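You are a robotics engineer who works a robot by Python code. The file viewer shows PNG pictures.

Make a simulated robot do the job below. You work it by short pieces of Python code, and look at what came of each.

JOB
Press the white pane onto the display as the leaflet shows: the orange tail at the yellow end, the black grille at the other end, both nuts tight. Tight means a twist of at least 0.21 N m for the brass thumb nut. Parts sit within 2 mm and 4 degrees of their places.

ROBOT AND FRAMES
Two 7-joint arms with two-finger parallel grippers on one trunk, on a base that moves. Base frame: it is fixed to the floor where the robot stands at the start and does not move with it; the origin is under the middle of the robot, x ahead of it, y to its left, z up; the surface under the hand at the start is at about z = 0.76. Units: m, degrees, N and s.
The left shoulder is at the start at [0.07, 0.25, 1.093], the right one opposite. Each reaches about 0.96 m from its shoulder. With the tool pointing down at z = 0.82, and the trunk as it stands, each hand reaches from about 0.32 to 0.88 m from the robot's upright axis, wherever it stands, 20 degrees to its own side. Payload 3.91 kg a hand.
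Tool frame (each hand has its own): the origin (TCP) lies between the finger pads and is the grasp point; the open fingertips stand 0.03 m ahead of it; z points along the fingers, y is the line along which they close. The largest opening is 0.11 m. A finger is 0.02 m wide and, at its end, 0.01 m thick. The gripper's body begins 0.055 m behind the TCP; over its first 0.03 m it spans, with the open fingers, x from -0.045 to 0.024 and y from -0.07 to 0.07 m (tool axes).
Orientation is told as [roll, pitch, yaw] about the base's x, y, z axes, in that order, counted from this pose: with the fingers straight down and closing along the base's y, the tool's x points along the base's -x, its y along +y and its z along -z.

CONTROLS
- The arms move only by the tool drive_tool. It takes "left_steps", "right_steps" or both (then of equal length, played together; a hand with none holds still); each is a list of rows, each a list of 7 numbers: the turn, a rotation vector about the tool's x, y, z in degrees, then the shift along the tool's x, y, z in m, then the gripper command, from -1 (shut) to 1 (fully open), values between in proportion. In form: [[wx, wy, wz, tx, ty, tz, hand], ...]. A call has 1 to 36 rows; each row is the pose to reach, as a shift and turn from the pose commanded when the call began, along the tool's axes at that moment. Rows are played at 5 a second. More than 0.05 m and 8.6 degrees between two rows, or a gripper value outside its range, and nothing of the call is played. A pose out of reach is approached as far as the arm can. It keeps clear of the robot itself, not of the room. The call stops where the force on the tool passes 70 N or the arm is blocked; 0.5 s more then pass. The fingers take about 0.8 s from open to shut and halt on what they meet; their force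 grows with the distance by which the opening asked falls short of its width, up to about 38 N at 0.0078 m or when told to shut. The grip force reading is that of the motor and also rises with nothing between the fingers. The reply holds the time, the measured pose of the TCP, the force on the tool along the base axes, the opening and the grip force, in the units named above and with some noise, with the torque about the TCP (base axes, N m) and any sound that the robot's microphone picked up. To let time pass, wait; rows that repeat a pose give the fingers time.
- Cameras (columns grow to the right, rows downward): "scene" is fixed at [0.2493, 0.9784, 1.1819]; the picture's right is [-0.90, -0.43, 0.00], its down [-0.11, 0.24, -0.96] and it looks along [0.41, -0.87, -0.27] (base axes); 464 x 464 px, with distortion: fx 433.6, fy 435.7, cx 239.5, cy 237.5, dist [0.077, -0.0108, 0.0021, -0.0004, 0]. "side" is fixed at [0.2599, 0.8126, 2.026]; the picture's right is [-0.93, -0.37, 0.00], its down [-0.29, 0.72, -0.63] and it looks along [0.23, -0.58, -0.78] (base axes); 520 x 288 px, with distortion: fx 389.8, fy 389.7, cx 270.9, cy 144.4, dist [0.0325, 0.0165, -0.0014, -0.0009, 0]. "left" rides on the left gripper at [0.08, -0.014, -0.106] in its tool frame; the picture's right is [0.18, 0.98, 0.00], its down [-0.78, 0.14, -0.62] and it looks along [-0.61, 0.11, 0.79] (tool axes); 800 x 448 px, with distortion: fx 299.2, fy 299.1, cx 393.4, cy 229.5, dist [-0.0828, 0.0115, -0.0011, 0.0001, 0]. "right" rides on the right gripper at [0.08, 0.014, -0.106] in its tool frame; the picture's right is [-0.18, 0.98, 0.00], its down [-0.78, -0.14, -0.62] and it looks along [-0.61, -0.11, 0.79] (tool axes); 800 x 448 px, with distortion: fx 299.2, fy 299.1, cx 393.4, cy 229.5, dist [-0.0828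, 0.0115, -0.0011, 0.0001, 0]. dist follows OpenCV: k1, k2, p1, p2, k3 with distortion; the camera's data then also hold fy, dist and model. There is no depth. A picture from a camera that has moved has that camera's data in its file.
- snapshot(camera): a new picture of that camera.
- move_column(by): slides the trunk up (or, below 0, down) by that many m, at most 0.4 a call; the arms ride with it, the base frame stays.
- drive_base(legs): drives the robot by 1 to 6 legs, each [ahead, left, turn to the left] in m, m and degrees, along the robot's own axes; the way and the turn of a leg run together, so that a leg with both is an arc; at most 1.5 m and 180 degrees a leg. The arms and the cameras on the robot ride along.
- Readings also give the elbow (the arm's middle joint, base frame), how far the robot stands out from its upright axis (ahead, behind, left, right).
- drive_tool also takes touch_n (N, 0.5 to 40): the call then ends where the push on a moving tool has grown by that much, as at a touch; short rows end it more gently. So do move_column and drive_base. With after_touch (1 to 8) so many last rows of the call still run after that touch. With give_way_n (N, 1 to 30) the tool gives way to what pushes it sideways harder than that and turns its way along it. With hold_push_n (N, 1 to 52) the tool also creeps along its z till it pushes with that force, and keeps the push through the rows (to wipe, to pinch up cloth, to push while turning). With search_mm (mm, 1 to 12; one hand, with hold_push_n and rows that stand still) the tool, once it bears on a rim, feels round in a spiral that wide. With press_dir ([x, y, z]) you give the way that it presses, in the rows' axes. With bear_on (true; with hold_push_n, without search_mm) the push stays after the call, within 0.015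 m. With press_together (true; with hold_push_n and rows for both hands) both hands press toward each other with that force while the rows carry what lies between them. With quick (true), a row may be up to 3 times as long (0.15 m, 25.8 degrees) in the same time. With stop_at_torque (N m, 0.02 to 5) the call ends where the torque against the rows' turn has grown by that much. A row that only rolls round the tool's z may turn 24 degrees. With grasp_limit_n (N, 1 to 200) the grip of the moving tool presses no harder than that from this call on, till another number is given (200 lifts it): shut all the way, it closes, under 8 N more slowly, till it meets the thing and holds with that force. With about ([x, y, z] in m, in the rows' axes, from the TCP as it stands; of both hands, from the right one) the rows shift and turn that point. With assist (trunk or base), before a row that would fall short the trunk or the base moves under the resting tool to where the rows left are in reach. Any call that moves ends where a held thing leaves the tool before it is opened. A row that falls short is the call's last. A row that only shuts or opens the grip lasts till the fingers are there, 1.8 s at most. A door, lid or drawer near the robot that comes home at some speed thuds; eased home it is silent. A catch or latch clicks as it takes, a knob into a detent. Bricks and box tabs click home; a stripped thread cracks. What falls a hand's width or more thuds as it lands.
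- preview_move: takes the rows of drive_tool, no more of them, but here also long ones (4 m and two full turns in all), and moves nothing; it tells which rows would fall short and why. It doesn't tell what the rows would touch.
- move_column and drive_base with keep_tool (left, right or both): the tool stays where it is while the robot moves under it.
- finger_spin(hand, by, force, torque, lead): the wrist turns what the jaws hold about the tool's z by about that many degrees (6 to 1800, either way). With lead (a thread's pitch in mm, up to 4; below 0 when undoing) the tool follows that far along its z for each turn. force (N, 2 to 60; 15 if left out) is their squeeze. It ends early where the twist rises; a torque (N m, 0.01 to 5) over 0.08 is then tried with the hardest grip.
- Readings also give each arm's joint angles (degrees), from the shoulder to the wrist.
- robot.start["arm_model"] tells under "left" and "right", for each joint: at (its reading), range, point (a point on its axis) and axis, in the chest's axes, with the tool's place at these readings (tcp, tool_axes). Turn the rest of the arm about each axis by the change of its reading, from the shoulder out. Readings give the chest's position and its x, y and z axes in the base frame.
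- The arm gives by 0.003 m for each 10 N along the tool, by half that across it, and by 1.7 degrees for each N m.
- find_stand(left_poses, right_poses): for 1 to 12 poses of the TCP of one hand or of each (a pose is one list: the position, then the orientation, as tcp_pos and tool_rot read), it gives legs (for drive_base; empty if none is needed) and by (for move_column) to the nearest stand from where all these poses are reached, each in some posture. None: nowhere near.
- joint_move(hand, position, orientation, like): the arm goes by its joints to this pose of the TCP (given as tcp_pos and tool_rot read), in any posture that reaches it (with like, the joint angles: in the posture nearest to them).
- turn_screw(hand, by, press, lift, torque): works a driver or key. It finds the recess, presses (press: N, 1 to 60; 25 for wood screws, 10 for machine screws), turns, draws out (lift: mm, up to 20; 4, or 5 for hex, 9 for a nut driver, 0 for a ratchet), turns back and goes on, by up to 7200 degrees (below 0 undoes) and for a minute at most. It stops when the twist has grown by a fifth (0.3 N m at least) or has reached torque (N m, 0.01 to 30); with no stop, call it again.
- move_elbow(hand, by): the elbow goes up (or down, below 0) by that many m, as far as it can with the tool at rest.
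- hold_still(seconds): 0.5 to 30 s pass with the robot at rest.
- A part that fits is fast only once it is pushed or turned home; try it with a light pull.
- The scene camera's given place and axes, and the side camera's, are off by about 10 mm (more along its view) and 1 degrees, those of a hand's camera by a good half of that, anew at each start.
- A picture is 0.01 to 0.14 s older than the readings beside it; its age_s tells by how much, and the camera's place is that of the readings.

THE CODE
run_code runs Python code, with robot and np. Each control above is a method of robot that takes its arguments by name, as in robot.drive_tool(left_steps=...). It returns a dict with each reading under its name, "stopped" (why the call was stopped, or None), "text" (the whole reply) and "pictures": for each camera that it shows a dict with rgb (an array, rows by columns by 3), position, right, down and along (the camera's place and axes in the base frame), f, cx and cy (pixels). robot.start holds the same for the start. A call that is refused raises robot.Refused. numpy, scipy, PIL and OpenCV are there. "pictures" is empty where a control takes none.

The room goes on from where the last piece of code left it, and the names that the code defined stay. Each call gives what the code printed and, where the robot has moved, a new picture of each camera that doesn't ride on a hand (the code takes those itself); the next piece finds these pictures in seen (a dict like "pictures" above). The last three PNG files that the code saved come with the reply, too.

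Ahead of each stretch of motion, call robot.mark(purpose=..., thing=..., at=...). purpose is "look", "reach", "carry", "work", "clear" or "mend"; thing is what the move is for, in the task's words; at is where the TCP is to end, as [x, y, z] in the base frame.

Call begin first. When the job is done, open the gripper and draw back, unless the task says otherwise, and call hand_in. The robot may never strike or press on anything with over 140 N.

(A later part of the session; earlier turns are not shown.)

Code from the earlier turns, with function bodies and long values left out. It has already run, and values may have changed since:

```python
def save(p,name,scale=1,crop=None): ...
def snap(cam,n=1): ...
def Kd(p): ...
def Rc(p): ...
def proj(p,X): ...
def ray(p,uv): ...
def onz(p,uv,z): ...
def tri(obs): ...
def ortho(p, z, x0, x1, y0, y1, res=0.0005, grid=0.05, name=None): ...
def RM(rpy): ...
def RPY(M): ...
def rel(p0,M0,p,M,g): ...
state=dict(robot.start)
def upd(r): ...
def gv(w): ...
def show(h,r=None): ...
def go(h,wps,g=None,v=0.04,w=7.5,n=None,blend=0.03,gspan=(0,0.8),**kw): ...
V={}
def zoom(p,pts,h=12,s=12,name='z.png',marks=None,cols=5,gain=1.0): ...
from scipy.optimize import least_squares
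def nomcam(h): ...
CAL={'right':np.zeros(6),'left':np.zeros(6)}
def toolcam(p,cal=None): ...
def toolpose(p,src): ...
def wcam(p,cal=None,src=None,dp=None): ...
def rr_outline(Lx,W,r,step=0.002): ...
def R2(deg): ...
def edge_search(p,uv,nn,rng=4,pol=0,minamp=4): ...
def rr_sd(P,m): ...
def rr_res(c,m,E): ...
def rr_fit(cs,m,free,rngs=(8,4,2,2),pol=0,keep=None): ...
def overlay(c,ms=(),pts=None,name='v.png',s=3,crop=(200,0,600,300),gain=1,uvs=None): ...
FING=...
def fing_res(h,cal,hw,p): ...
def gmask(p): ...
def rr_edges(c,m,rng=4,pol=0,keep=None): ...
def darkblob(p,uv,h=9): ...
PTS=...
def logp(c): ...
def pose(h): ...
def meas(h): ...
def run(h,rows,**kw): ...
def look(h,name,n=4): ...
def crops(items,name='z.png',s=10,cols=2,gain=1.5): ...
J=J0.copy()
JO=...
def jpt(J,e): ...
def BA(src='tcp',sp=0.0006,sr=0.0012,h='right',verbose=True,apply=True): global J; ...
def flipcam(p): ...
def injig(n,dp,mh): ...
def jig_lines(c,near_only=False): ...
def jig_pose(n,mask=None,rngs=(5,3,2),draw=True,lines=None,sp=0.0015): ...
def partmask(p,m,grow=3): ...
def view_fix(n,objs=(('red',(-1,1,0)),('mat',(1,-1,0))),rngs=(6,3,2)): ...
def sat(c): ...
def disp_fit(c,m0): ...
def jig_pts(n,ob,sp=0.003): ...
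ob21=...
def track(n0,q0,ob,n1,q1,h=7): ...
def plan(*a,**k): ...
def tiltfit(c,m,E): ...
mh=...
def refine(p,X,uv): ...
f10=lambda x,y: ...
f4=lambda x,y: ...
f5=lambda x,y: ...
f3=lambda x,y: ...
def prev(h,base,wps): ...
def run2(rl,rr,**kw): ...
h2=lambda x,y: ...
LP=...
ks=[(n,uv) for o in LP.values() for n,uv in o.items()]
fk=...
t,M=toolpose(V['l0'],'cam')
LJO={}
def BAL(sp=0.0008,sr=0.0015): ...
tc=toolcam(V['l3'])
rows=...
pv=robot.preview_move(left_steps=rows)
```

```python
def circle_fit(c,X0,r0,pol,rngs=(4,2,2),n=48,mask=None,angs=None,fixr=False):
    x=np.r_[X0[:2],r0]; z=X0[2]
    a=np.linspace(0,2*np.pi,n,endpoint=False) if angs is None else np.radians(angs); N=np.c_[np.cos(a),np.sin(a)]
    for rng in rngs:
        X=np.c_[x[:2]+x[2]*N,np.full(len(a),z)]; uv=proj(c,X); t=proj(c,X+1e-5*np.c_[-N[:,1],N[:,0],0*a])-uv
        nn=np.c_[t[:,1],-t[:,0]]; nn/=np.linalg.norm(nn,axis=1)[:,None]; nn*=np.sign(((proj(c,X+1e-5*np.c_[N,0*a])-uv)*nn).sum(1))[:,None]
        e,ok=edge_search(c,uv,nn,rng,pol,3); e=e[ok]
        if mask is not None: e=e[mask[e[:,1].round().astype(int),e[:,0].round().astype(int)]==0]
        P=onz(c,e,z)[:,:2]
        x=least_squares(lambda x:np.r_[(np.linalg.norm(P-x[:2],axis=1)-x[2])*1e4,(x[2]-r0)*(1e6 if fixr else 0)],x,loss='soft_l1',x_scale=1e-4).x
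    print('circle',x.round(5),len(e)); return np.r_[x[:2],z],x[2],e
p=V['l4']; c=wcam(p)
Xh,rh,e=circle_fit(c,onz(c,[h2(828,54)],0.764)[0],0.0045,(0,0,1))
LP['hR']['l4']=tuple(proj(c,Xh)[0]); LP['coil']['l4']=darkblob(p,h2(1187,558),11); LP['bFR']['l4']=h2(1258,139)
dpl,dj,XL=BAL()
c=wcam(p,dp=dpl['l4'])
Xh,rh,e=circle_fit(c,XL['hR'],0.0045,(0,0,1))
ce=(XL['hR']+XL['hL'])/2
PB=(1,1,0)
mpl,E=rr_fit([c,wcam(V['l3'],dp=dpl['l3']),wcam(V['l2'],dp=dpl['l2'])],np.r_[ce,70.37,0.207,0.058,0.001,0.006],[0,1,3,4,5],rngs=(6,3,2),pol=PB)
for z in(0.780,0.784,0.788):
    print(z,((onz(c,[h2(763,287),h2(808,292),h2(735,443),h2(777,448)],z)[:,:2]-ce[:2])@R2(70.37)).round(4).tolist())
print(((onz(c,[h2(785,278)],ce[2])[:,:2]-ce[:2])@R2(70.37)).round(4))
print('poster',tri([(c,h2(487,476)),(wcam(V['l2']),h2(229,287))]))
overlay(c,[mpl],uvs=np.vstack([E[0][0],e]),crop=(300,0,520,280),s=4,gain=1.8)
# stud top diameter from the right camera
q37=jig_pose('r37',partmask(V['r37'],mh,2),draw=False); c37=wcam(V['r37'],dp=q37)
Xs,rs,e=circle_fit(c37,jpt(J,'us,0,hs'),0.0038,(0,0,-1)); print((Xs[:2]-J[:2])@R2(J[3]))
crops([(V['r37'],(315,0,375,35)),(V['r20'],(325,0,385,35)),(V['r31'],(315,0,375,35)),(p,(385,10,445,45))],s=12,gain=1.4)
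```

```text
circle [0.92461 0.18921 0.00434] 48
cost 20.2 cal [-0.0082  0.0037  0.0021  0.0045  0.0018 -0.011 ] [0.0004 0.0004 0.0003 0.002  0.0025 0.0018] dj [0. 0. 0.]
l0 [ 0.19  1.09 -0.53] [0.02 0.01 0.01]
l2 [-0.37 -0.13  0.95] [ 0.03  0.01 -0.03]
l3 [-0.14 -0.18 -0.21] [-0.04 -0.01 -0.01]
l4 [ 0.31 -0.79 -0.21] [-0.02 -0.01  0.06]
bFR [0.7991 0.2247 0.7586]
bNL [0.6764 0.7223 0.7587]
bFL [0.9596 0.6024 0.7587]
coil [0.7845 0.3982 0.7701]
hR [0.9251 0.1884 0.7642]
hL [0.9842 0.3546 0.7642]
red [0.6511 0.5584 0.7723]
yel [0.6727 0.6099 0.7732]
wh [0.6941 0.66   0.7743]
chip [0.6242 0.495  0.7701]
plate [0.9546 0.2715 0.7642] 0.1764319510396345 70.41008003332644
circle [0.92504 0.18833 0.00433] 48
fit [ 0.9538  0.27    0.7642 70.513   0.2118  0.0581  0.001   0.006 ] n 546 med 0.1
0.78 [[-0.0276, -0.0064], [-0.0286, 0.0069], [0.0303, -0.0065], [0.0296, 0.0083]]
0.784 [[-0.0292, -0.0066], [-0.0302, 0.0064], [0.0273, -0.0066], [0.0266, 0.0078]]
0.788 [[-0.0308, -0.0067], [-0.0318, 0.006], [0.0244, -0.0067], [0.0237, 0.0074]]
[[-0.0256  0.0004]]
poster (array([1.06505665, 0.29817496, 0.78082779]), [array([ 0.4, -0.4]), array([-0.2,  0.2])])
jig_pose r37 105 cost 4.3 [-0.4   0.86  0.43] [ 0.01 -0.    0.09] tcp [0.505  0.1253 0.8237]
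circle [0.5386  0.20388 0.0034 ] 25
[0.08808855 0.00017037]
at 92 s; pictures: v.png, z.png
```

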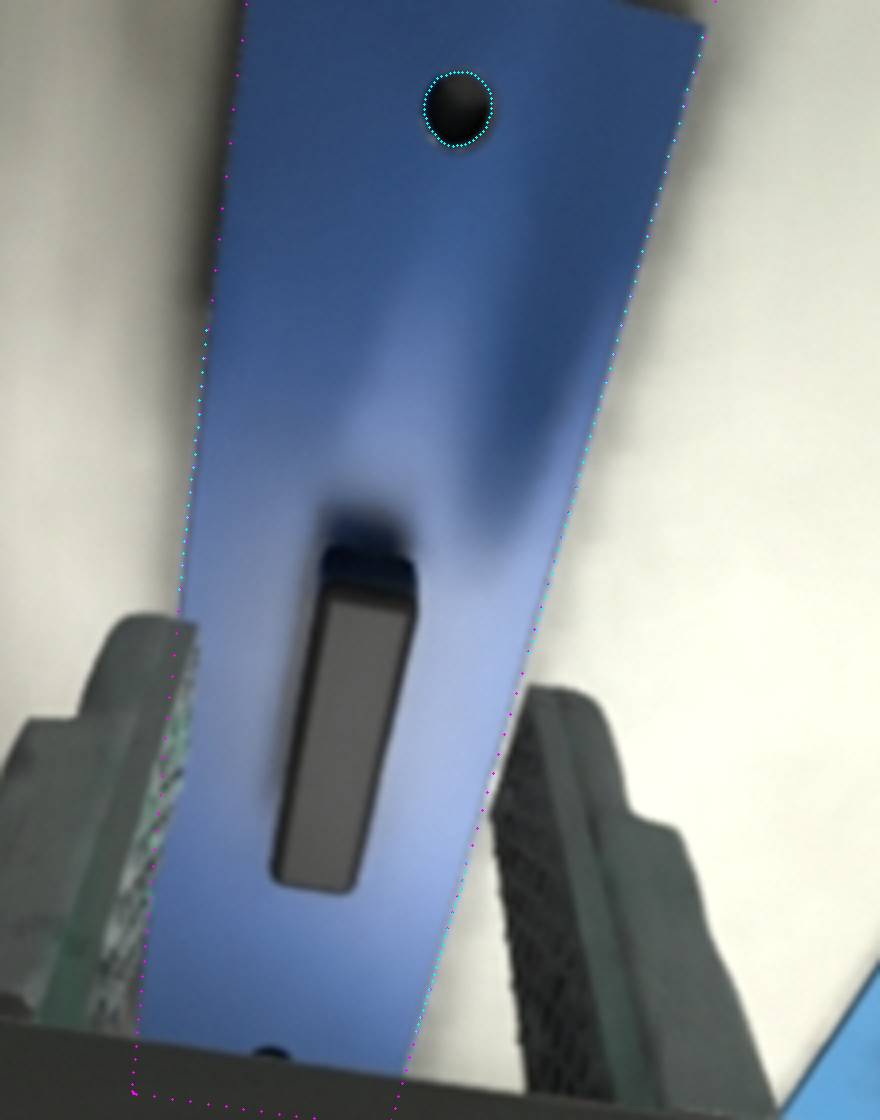

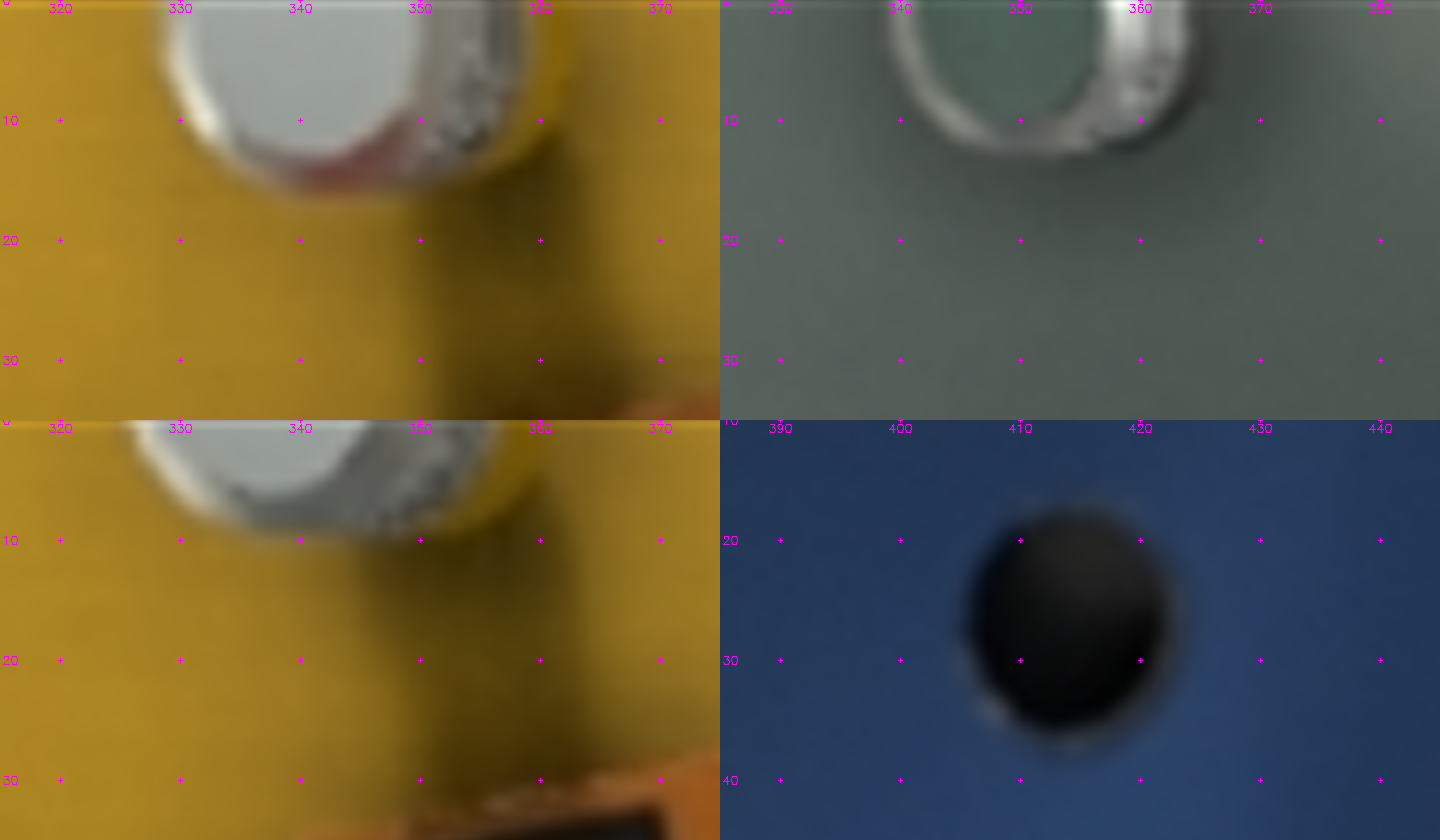

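```python
r=go('left',[[0.9492,0.2568,0.815,0,0,70.4],[0.9492,0.2568,0.8002,0,0,70.4]],g=gv(0.03),v=0.02,blend=0.01)
p=look('left','l5'); c=wcam(p)
Xh,rh,e=circle_fit(c,XL['hR'],0.0044,(0,0,1),rngs=(7,3,2))
LP['hR']['l5']=tuple(proj(c,Xh)[0])
fc=flipcam(p); print('hole in tool',onz(fc,[LP['hR']['l5']],XL['hR'][2]-p['tcp'][2]))
if np.abs(state['left_force']).max()<4 and np.linalg.norm(Xh[:2]-XL['hR'][:2])<0.003:
    r=run('left',[[0,0,0,0,0,0,-1]])
    p=look('left','l6')
save(p,'l.png',2)
```

```text
t 93.9 stopped: None | left [0.9486, 0.2558, 0.8014] [0.3, 0.0, 70.5] F [-0.6, 0.3, -0.4] T [0.02, -0.01, 0.01] open 0.0295 gf 0.1 J [74.2, 30.6, -90.0, 42.8, 86.6, -74.6, 98.7] []
{"left joints allow a turn about the tool's z of": [270.0, -70.0]}
l5 cam [0.9492 0.257  0.8019] [ 0.36 -0.1  70.59] cmd [0.9492 0.2568 0.8002] [ 0.   0.  70.4] avg [0.949  0.2565 0.8012]
circle [0.92389 0.18888 0.00425] 37
hole in tool [[ 0.072182   -0.00095067 -0.03693027]]
t 94.4 stopped: None | left [0.9484, 0.2563, 0.8014] [-0.1, 0.3, 70.5] F [0.6, -0.4, 0.5] T [0.02, 0.03, 0.0] open 0.0155 gf 37.9 J [74.1, 30.9, -89.8, 43.2, 86.6, -74.3, 98.7] []
{'left_mean force': [-0.09, -0.27, 0.67], 'right_mean force': [-0.09, -0.38, -0.04], "left joints allow a turn about the tool's z of": [270.0, -70.0]}
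l6 cam [0.9498 0.256  0.802 ] [ 0.02  0.2  70.59] cmd [0.9492 0.2568 0.8002] [ 0.   0.  70.4] avg [0.9491 0.2564 0.8012]
at 94 s; pictures: scene, side, l.png
```

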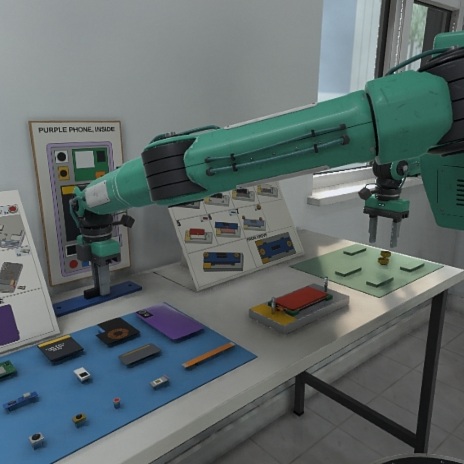

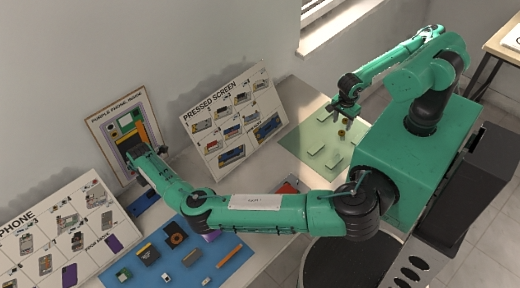

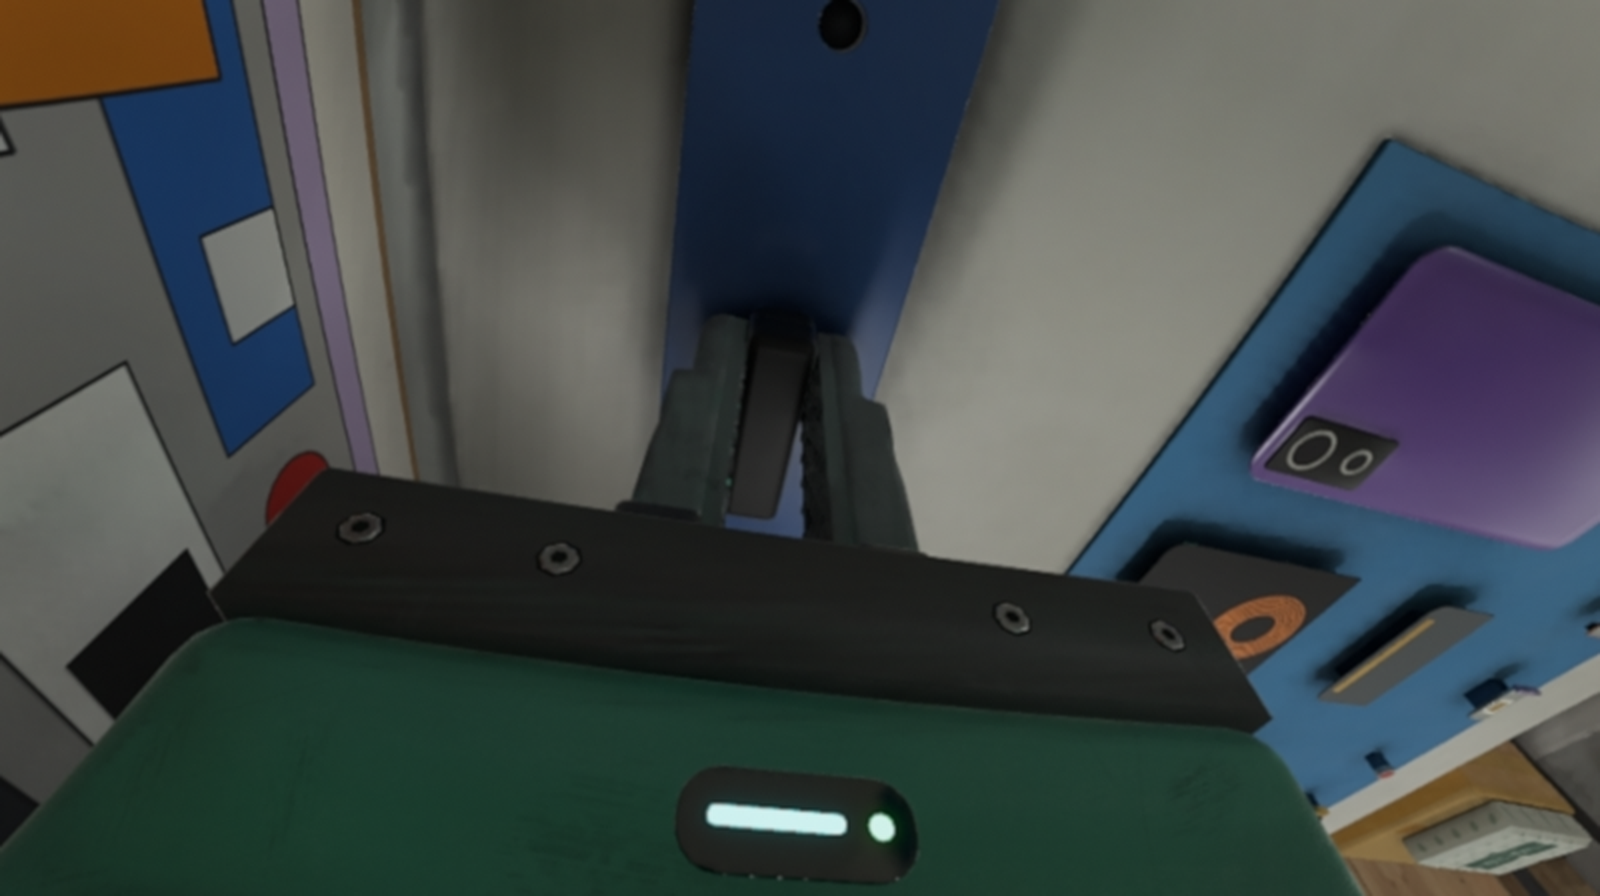

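```python
fc=flipcam(p)
Hh,rh,e=circle_fit(fc,np.array([0.072,-0.0003,-0.037]),0.0044,(0,0,1),rngs=(4,3,2))
kp=lambda P,N:(np.abs(N[:,1])>0.99)&(P[:,0]>0.02)&(P[:,0]<0.09)
mq,E=rr_fit([fc],np.r_[Hh[0]-0.0884,0,-0.037,0,0.208,0.058,0.001,0.006],[1,2,3],rngs=(5,3,2),pol=(1,0.5,-0.5),keep=kp)
robot.mark(purpose='carry',thing='blue plate',at=[0.4984,0.1077,0.832])
rows=plan('left',[[0.947,0.2565,0.86,0,0,70.4],[0.769,0.285,0.888,0,0,68.5],[0.4984,0.1077,0.888,0,0,67.3],[0.4984,0.1077,0.868,0,0,67.3]],blend=0.06,v=0.032)
pv=robot.preview_move(left_steps=rows); print(len(rows),pv['text'])
if 'every row' in pv['text']:
    r=run('left',rows); p=look('left','l7',8); save(p,'l.png',2)
    S4=snap('scene',8); save(S4,'s.png',10,(240,250,360,340))
```

```text
circle [0.07214 0.00039 0.00426] 36
fit [-0.0163 -0.0003 -0.0376  0.2682  0.208   0.058   0.001   0.006 ] n 63 med 0.12
20 every row is in reach
t 99.4 stopped: None | left [0.4983, 0.107, 0.8678] [0.3, 0.3, 67.3] F [-0.1, 0.9, -2.7] T [-0.04, 0.01, 0.0] open 0.0155 gf 38.0 J [56.6, 38.2, -79.7, 131.7, 63.3, -98.4, 172.0] []
{"left joints allow a turn about the tool's z of": [360.0, -10.0]}
l7 cam [0.498  0.1087 0.8678] [ 0.25  0.15 67.49] cmd [0.4984 0.1077 0.868 ] [ 0.   0.  67.3] avg [0.4982 0.1078 0.8679]
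at 99 s; pictures: scene, side, l.png, s.png
```

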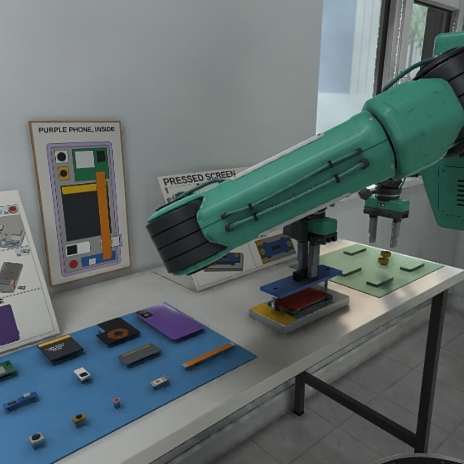

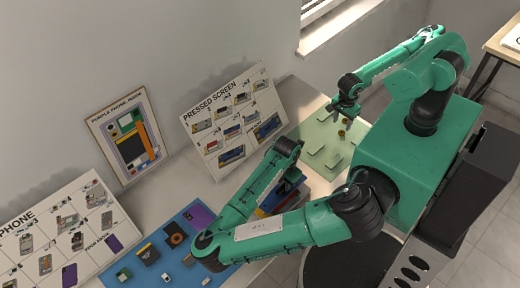

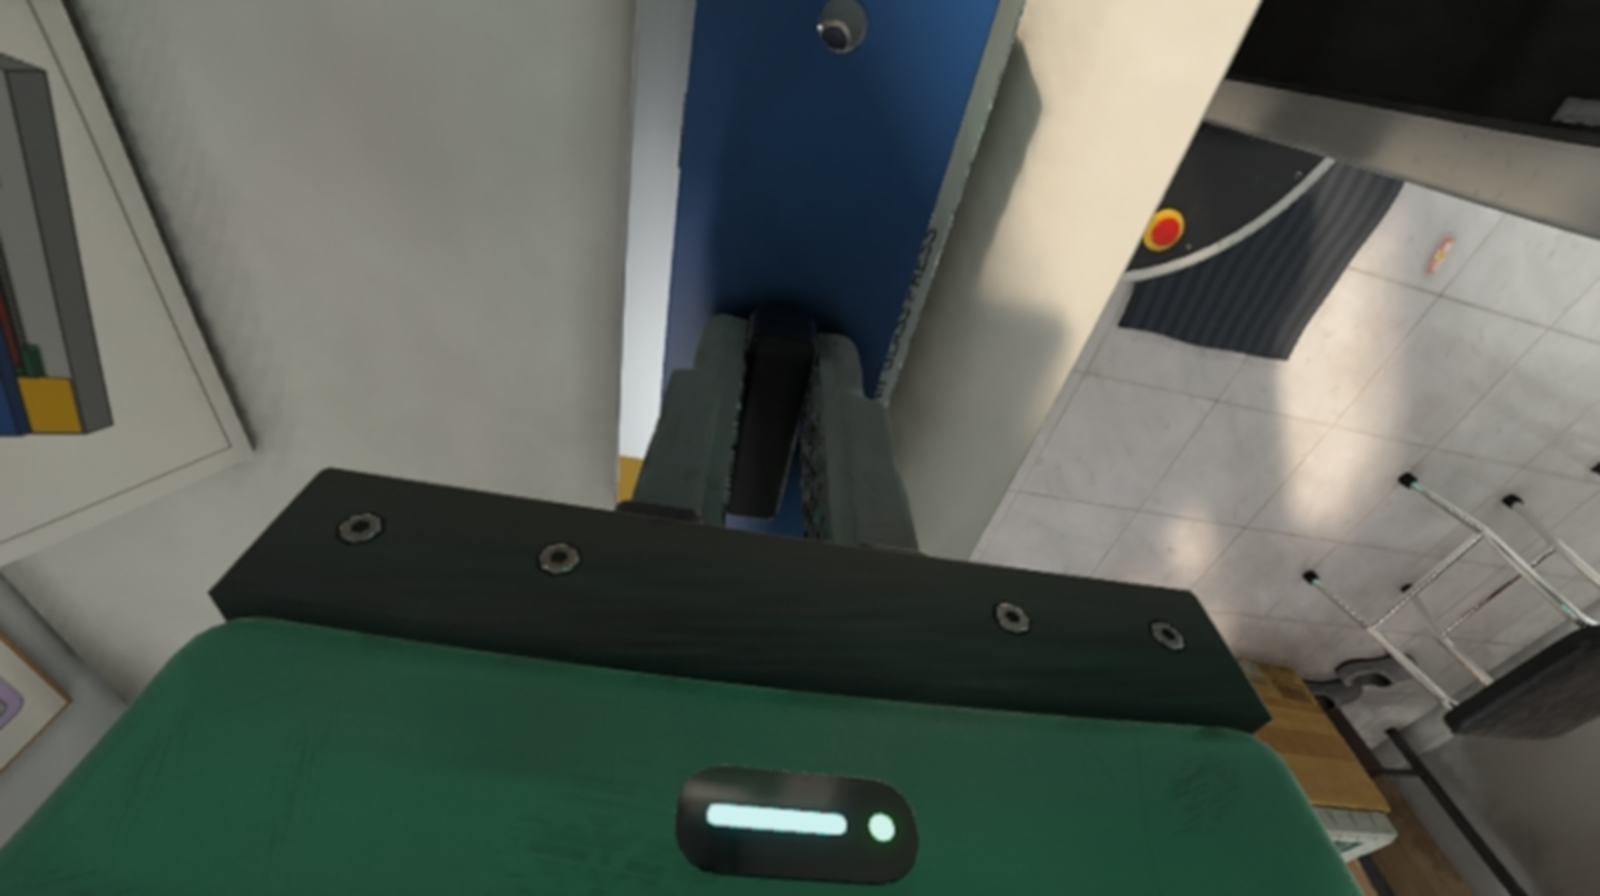

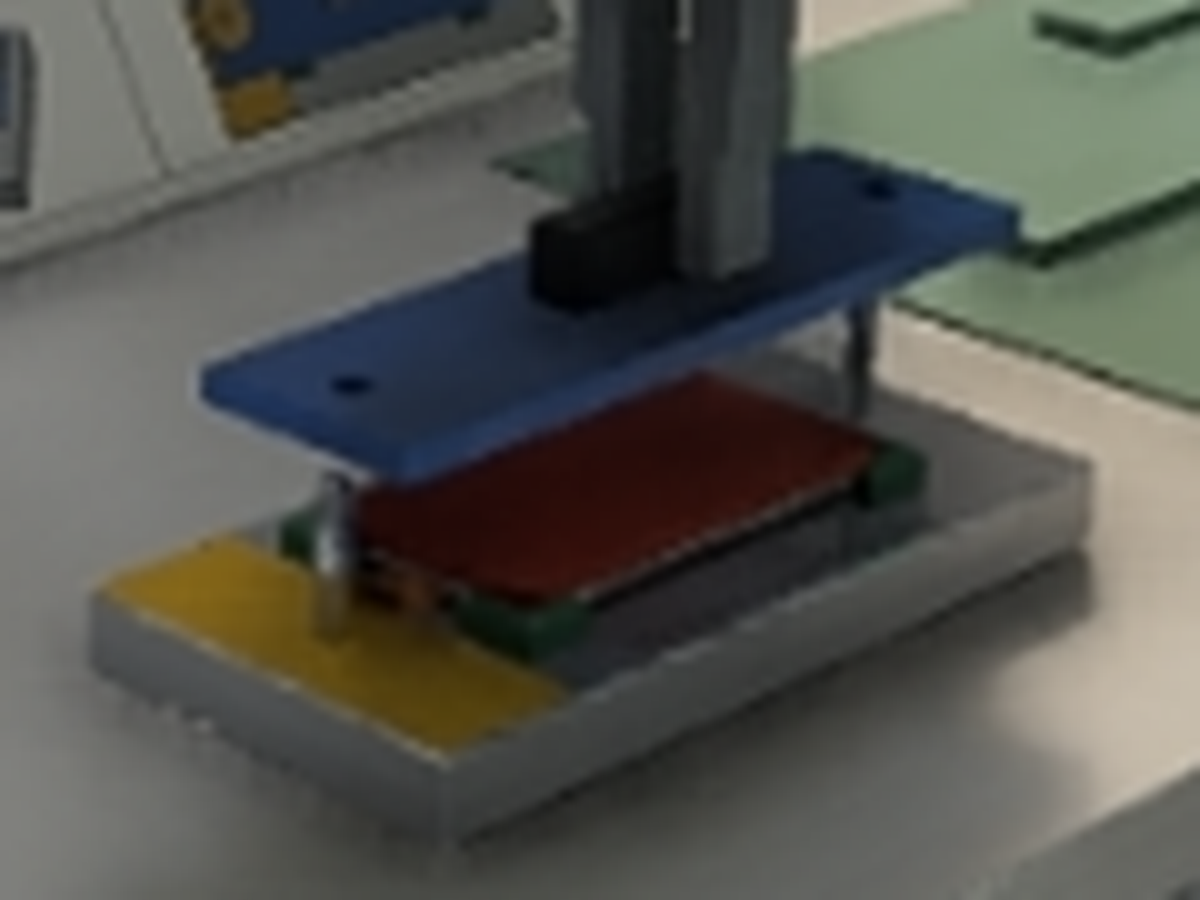

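```python
print(state['left_elbow'])
def line_edge(c,A,B,N,pol,rng=4,k=40):
    A=np.array(A);B=np.array(B); X=A+(B-A)*np.linspace(0,1,k)[:,None]; uv=proj(c,X); tt=proj(c,X+(B-A)*1e-3)-uv
    nn=np.c_[tt[:,1],-tt[:,0]]; nn/=np.linalg.norm(nn,axis=1)[:,None]; nn*=np.sign(((proj(c,X+1e-4*np.array(N))-uv)*nn).sum(1))[:,None]
    e,ok=edge_search(c,uv,nn,rng,pol,3); e=e[ok]
    if 'hand' in c: e=e[gmask(c)[e[:,1].round().astype(int),e[:,0].round().astype(int)]==0]
    return e
def juv(P): return (np.asarray(P)[...,:2]-J[:2])@R2(J[3])
def JW(u,v,z): return np.r_[J[:2]+R2(J[3])@[u,v],z]
def lfit(c,e,z,name):
    q=juv(onz(c,e,z)); s=least_squares(lambda x:(x[0]+x[1]*q[:,0]-q[:,1])*1e4,[q[:,1].mean(),0],loss='soft_l1',x_scale=1e-3)
    print(name,len(e),'v0',round(s.x[0]*1000,2),'ang',round(np.degrees(s.x[1]),2),'mad',np.median(np.abs(s.fun)).round(1)); return s.x
def plate_check(p,stud0):
    c=wcam(p); Nv=np.r_[R2(J[3])@[0,1],0]; zt=p['tcp'][2]-0.0372; Es=[]
    e=line_edge(c,JW(-0.06,-0.0505,J[2]),JW(0.06,-0.0505,J[2]),-Nv,(0.3,0,-1),6); lfit(c,e,J[2],'jig -v'); Es.append(e)
    e=line_edge(c,JW(-0.085,0.0505,J[2]),JW(0.02,0.0505,J[2]),Nv,(-1,-1,-1),5); lfit(c,e,J[2],'jig +v'); Es.append(e)
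    for s in(-1,1):
        e=line_edge(c,JW(-0.088,s*0.029,zt),JW(-0.015,s*0.029,zt),s*Nv,(1,0.5,-0.5),4); lfit(c,e,zt,'plate %d'%s); Es.append(e)
    H,rh,e=circle_fit(c,onz(c,[(421.3,12)],zt)[0],0.0045,(-1,-0.3,1.3),rngs=(3,2)); Es.append(e); print('hole',juv(H)*1000)
    S,rs,e=circle_fit(c,onz(c,[stud0],J[2]+J[15])[0],0.003,(1,1,1),rngs=(2,1.5)); Es.append(e); print('stud',juv(S)*1000,'hole-stud',(juv(H)-juv(S))*1000)
    overlay(c,uvs=np.vstack(Es),crop=(290,0,540,260),s=4,gain=1.3); crops([(p,(400,0,445,35))],s=20,gain=2,cols=1)
    return H,S
H,S=plate_check(p,(417,18))
```

```text
[0.5684, 0.4707, 1.0136]
jig -v 36 v0 -50.21 ang -0.39 mad 0.6
jig +v 36 v0 51.2 ang -0.23 mad 0.8
plate -1 38 v0 -28.42 ang 0.07 mad 0.5
plate 1 38 v0 29.34 ang 0.02 mad 0.5
circle [0.47017 0.04113 0.00483] 36
hole [-88.45945151   0.39227437]
circle [0.47114 0.04356 0.00229] 48
stud [-85.8475072    0.43966253] hole-stud [-2.61194431 -0.04738816]
at 99 s; pictures: v.png, z.png
```

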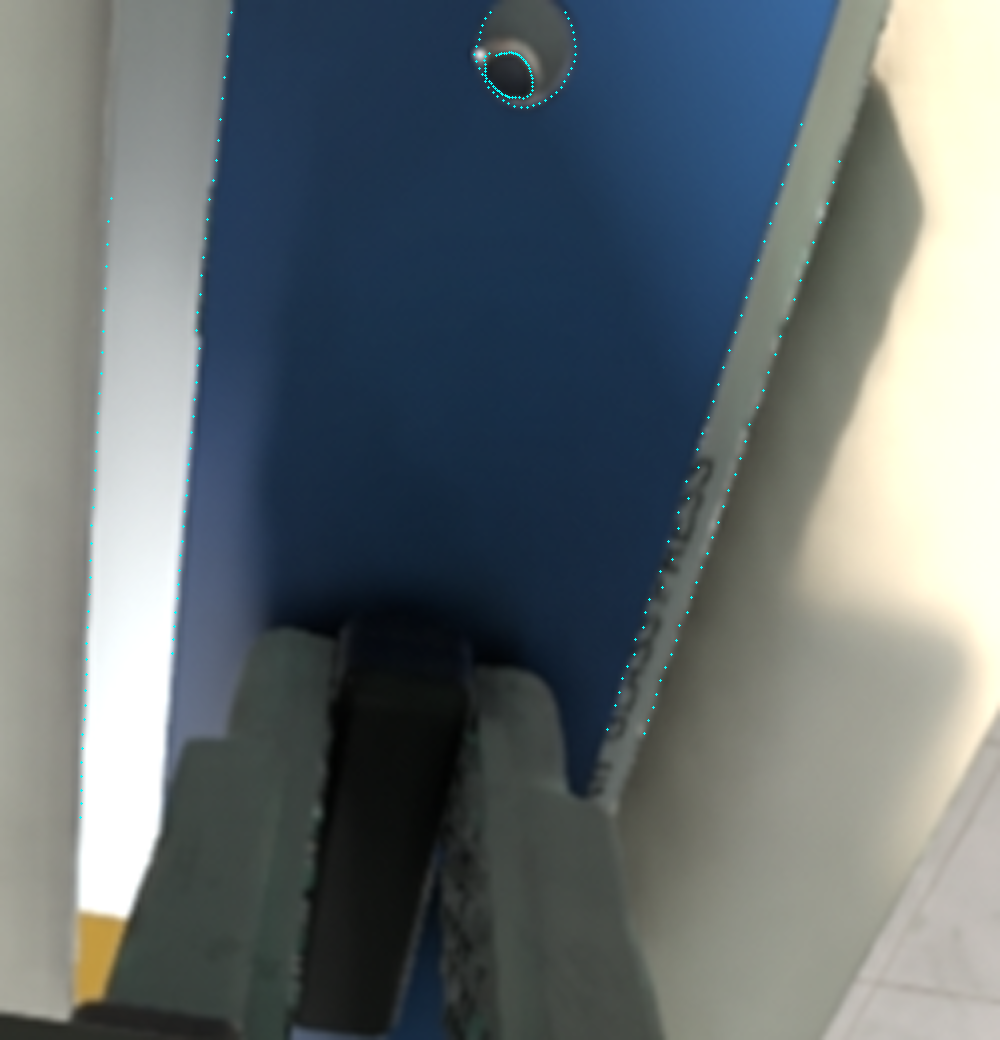

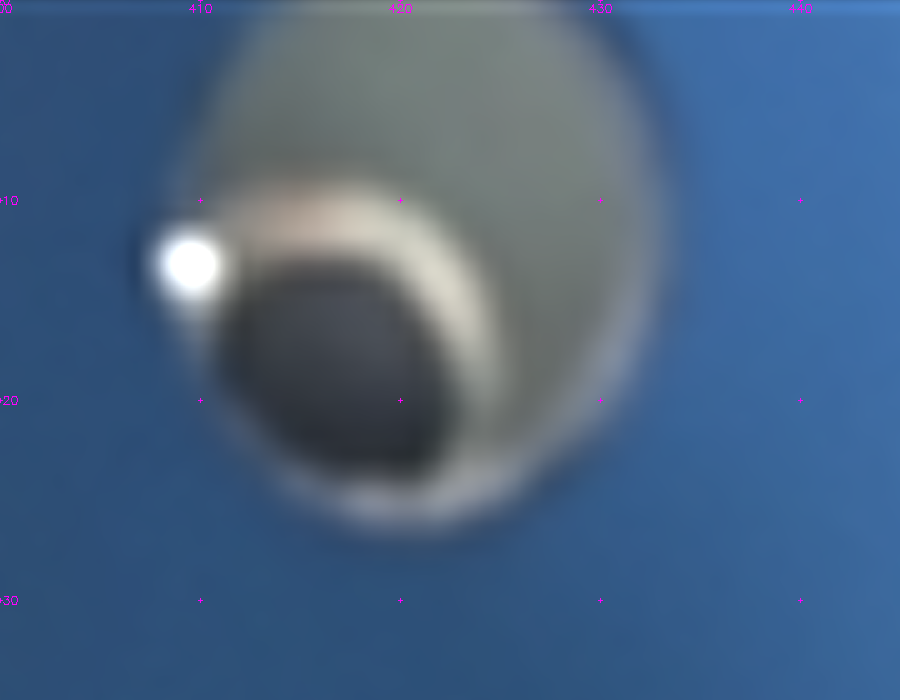

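```python
c=wcam(p); S=onz(c,[(416,20.6)],J[2]+J[15])[0]; dl=S-H; print(juv(H)-juv(S))
t,e=pose('left')
r=go('left',[[t[0]+0.85*dl[0],t[1]+0.85*dl[1],t[2]-0.006,0,0,e[2]-0.15]],v=0.004)
p=look('left','l8',8); H,S=plate_check(p,(419,13))
```

```text
[-0.00353036  0.00014772]
t 100.6 stopped: None | left [0.4991, 0.1101, 0.8619] [0.3, 0.3, 67.3] F [-0.7, 0.2, -2.9] T [-0.02, -0.02, -0.02] open 0.0155 gf 37.5 J [55.9, 38.7, -80.1, 131.4, 62.4, -97.6, 171.2] []
{"left joints allow a turn about the tool's z of": [360.0, -10.0]}
l8 cam [0.5007 0.1106 0.8609] [ 0.39  0.12 67.36] cmd [0.4997 0.1104 0.862 ] [ 0.    0.   67.15] avg [0.4998 0.1104 0.8616]
jig -v 37 v0 -50.7 ang -0.46 mad 0.5
jig +v 36 v0 51.17 ang -0.33 mad 0.8
plate -1 37 v0 -28.89 ang -0.0 mad 0.7
plate 1 40 v0 28.92 ang -0.02 mad 0.6
circle [0.47159 0.04369 0.00476] 36
hole [-85.54869537   0.07659712]
circle [0.47176 0.04399 0.00297] 40
stud [-85.21000423   0.02961592] hole-stud [-0.33869114  0.0469812 ]
at 101 s; pictures: scene, side, v.png, z.png
```

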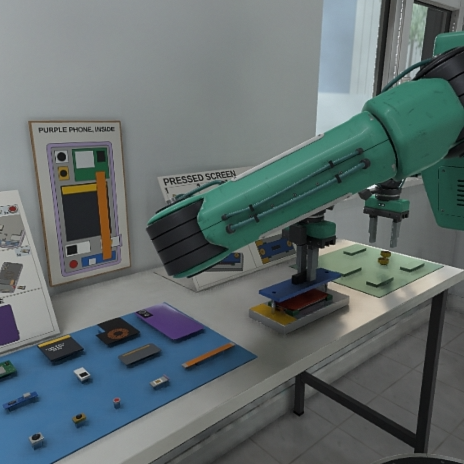

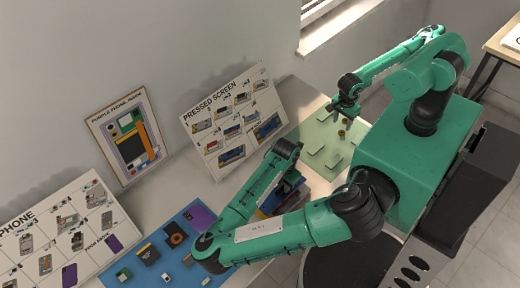

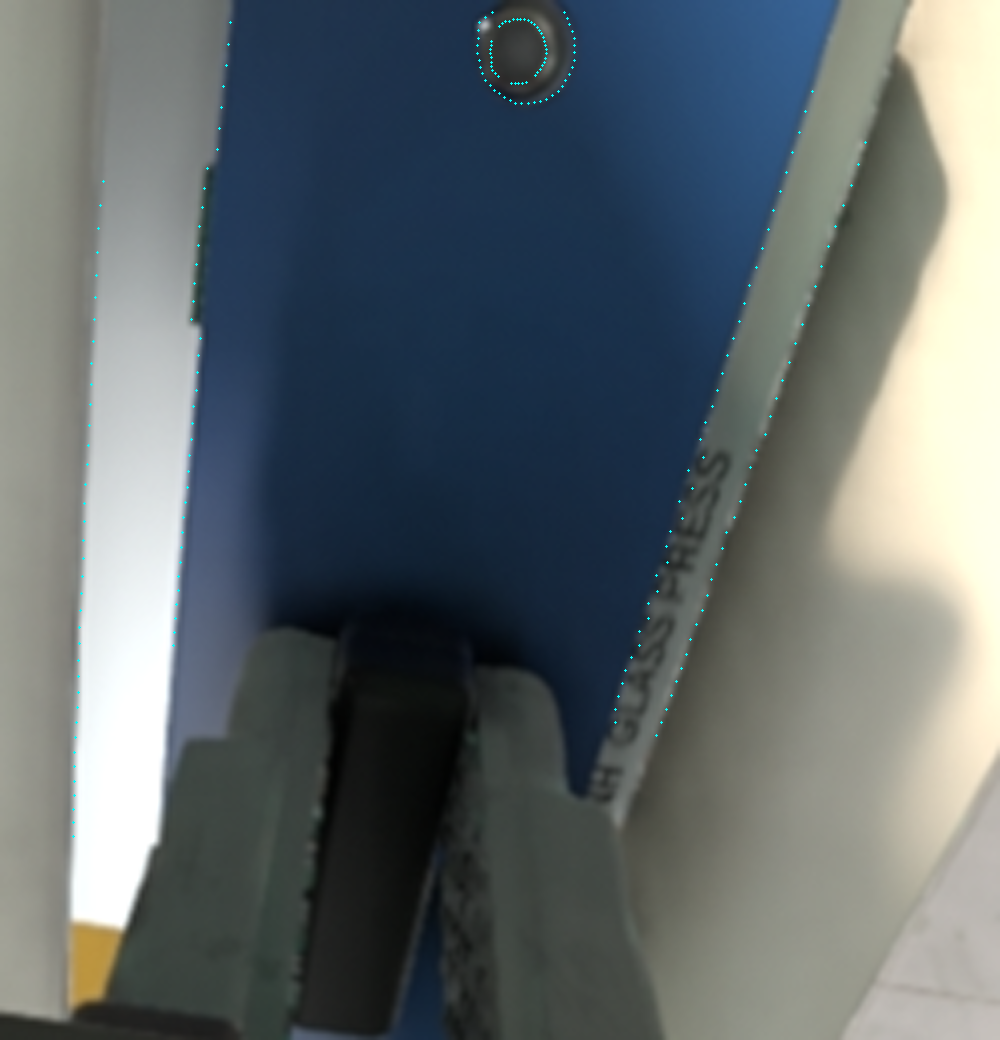

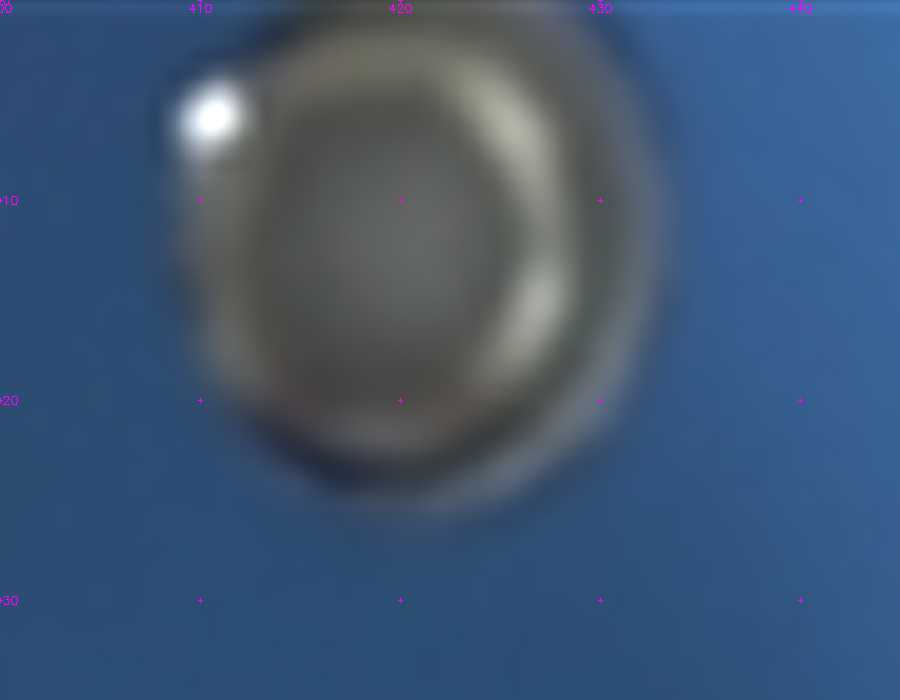

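```python
t,e=pose('left'); s=R2(J[3])@[0.0002,-0.0002]
r=go('left',[[t[0]+s[0],t[1]+s[1],t[2]-0.002,0,0,e[2]-0.15],[t[0]+s[0],t[1]+s[1],t[2]-0.032,0,0,e[2]-0.15]],v=0.003,blend=0.001,touch_n=5)
p=look('left','l9',6); save(p,'l.png',3,(250,0,600,280))
S4=snap('scene',8); save(S4,'s.png',10,(240,250,360,340))
```

```text
t 103.4 stopped: None | left [0.5001, 0.111, 0.8333] [0.0, 0.2, 66.9] F [0.8, -3.3, 0.2] T [-0.22, 0.04, 0.05] open 0.0155 gf 38.0 J [53.4, 39.1, -82.0, 129.4, 58.2, -95.1, 169.2] []
{"left joints allow a turn about the tool's z of": [360.0, -20.0]}
l9 cam [0.5017 0.1106 0.8335] [ 0.05  0.07 66.91] cmd [0.4999 0.1105 0.83  ] [ 0.  0. 67.] avg [0.5006 0.1107 0.8323]
at 103 s; pictures: scene, side, l.png, s.png
```

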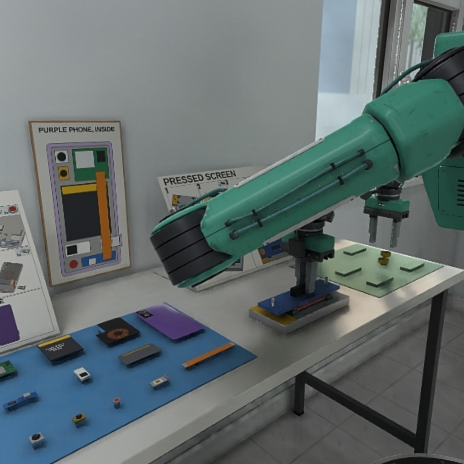

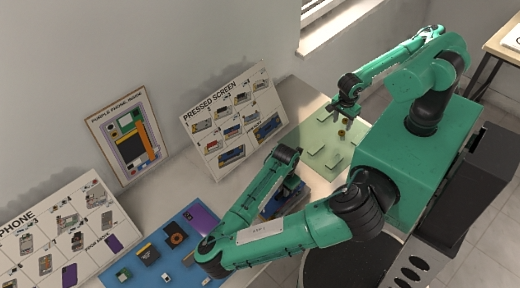

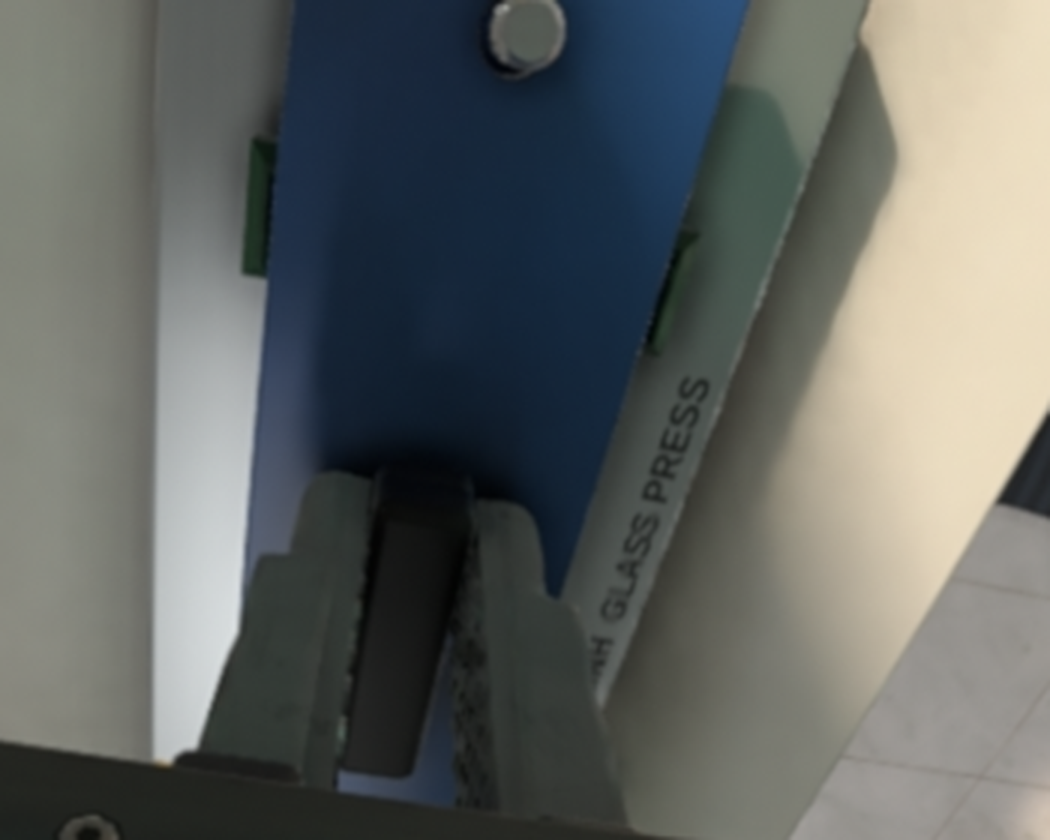

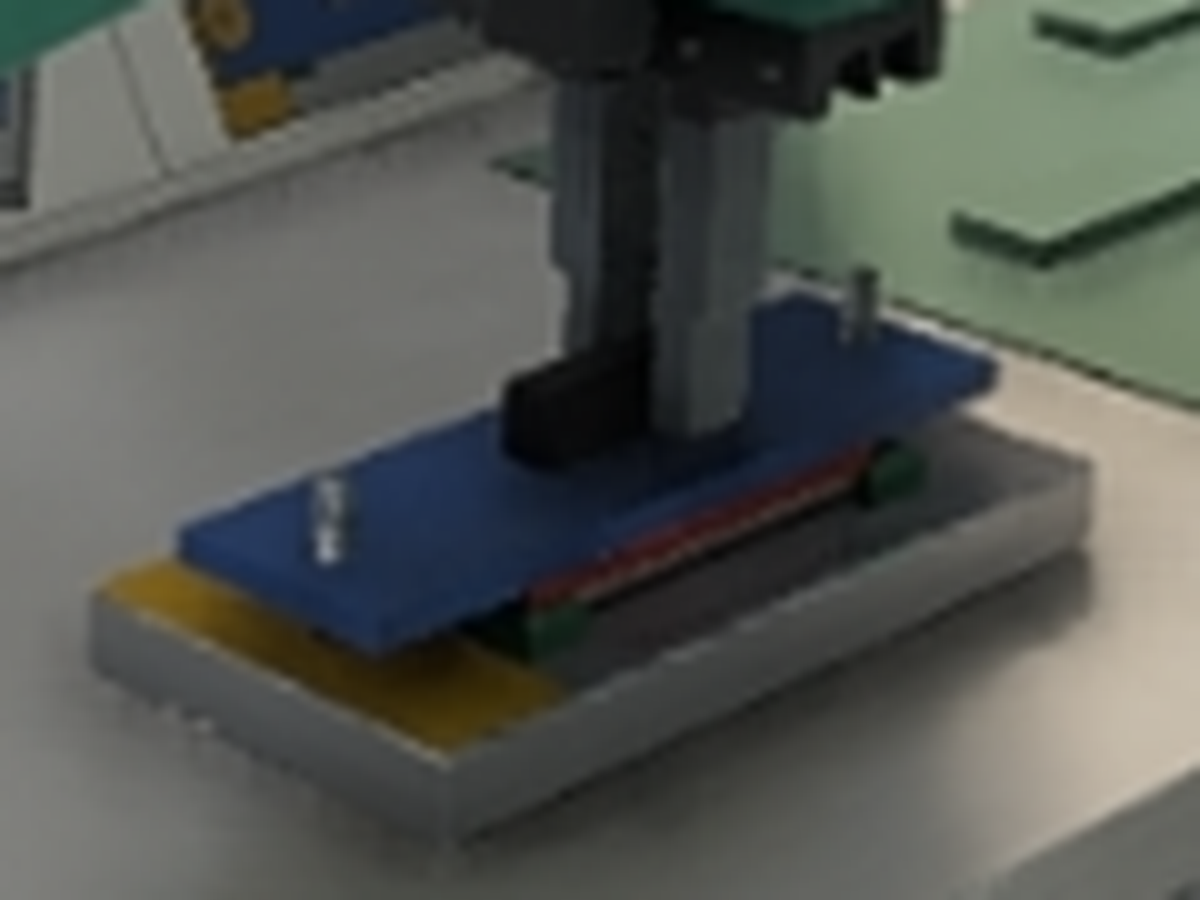

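```python
CALold={k:v.copy() for k,v in CAL.items()}; Jold=J.copy()
def fing_res(h,cal,hw,p):
    c=toolcam(p,cal); out=[]
    for o,uv in FING[h]:
        o=o+0.0016
        r=proj(c,[[hw,-o/2,0.03],[-hw,-o/2,0.03],[hw,o/2,0.03],[-hw,o/2,0.03]])-np.array(uv)
        out.append((r/np.array([[.7,.5],[.7,1.2],[.7,.5],[.7,1.2]])).ravel())
    out.append([(cal[2]-(CALold[h][2]-0.0027))/0.0002])
    return np.concatenate(out)
JO['r21']=ob21
PTS['nut2']['r40']=darkblob(V['r40'],(389.5,162),9); PTS['nut1']['r40']=darkblob(V['r40'],(444,232.5),7)
cal,dp,ms,X=BA(sp=0.0008)
p=V['r41']; c=wcam(p); zn=(X['nut1'][2]+X['nut2'][2])/2
N2,rh,e=circle_fit(c,onz(c,[(383.7,169.7)],zn)[0],0.0042,(1,1,0))
N2o,ro,e2=circle_fit(c,N2,0.0148,(0,0.3,1),angs=np.linspace(160,335,40))
N2b,rb,e3=circle_fit(c,N2-[0,0,0.008],ro,(0,0.3,1),angs=np.linspace(0,135,40),fixr=True)
overlay(c,uvs=np.vstack([e,e2,e3]),crop=(340,120,470,270),s=6,gain=1.4)
crops([(V['r3'],(135,145,225,225)),(V['r2'],(180,110,270,190))],s=9,gain=1.8)
```

```text
== tcp cost 50.08 cal [0.0021 0.003  0.0007 0.0016 0.0024 0.0059] sd [0.0002 0.0002 0.0002 0.0009 0.001  0.0012] 0.0097
  r0 [ 0.68 -0.4  -0.05] [-0.   -0.03 -0.03] [ 0.4673 -0.3417  1.0619]
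  r1 [ 1.3  -0.17  0.72] [-0.01 -0.01 -0.01] [ 0.4714 -0.3342  0.9316]
  r12 [-1.28 -0.36  0.38] [0.01 0.01 0.  ] [ 0.3767 -0.1283  0.8386]
  r2 [ 0.04  0.34 -0.13] [0.02 0.01 0.03] [ 0.472  -0.3347  0.8447]
  r21 [ 0.53 -0.35 -0.6 ] [-0.02  0.01  0.01] [0.5057 0.1247 0.8158]
  r26 [-0.13  0.89 -0.71] [0.   0.01 0.03] [ 0.3121 -0.27    0.8268]
  r3 [-0.7  -0.04  0.16] [-0.   -0.01 -0.02] [ 0.4701 -0.3346  0.7992]
  r40 [ 0.01  0.01 -0.02] [-0. -0. -0.] [ 0.3842 -0.2677  0.8504]
  r5 [ 0.04 -0.17  0.12] [0.   0.   0.01] [0.4899 0.0122 0.8826]
  r6 [-0.12  0.11  0.19] [-0.    0.    0.03] [0.503  0.1184 0.8647]
  r7 [-0.38  0.16 -0.06] [-0.04  0.02 -0.07] [0.505  0.1229 0.8189]
  mat [ 0.4239 -0.23    0.7622 67.1303  0.3343  0.2847  0.0001  0.    ] [0.0003 0.0004 0.0007]
  black [ 0.4709 -0.3342  0.7741 67.6465  0.1222  0.0581  0.0072  0.0028] [0.0003 0.0004 0.0007]
  pane [ 0.3106 -0.271   0.7729 66.8326  0.122   0.0579  0.0072  0.001 ] [0.0005 0.0004 0.0007]
  disp [ 0.3794 -0.1212  0.7745 68.6572  0.1217  0.0578  0.0073  0.003 ] [0.0003 0.0006 0.0006]
  screen [ 0.3797 -0.1242  0.7767 68.7755  0.0997  0.0538  0.0001  0.    ] [0.0004 0.0004 0.0007]
  red [ 0.4653 -0.1581  0.7764 72.3209  0.1221  0.0579  0.0073  0.003 ] [0.0003 0.0004 0.0007]
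  nut1 [ 0.3861 -0.3371  0.7778]
  nut2 [ 0.3833 -0.2664  0.7777]
  matFR [ 0.4903 -0.4391  0.7618]
  matNR [ 0.2282 -0.3282  0.7629]
  tabNR [ 0.177  -0.3272  0.76  ]
  matFL [ 0.6201 -0.1311  0.762 ]
{'x': 0.5052, 'y': 0.1239, 'z': 0.78, 'ang': 67.2398, 'a': 0.0614, 'b': 0.0293, 't': 0.0061, 'h': 0.0066, 'lu': 0.014, 'lv': 0.0139, 'uy': 0.0689, 'wy': 0.05, 'Lb': 0.1087, 'Wb': 0.0507, 'us': 0.089, 'hs': 0.0368} [0.0004 0.0004 0.0006 0.0831]
circle [ 0.38346 -0.2673   0.00422] 48
circle [ 0.38359 -0.26717  0.01461] 40
circle [ 0.38404 -0.26659  0.01461] 39
at 103 s; pictures: v.png, z.png
```

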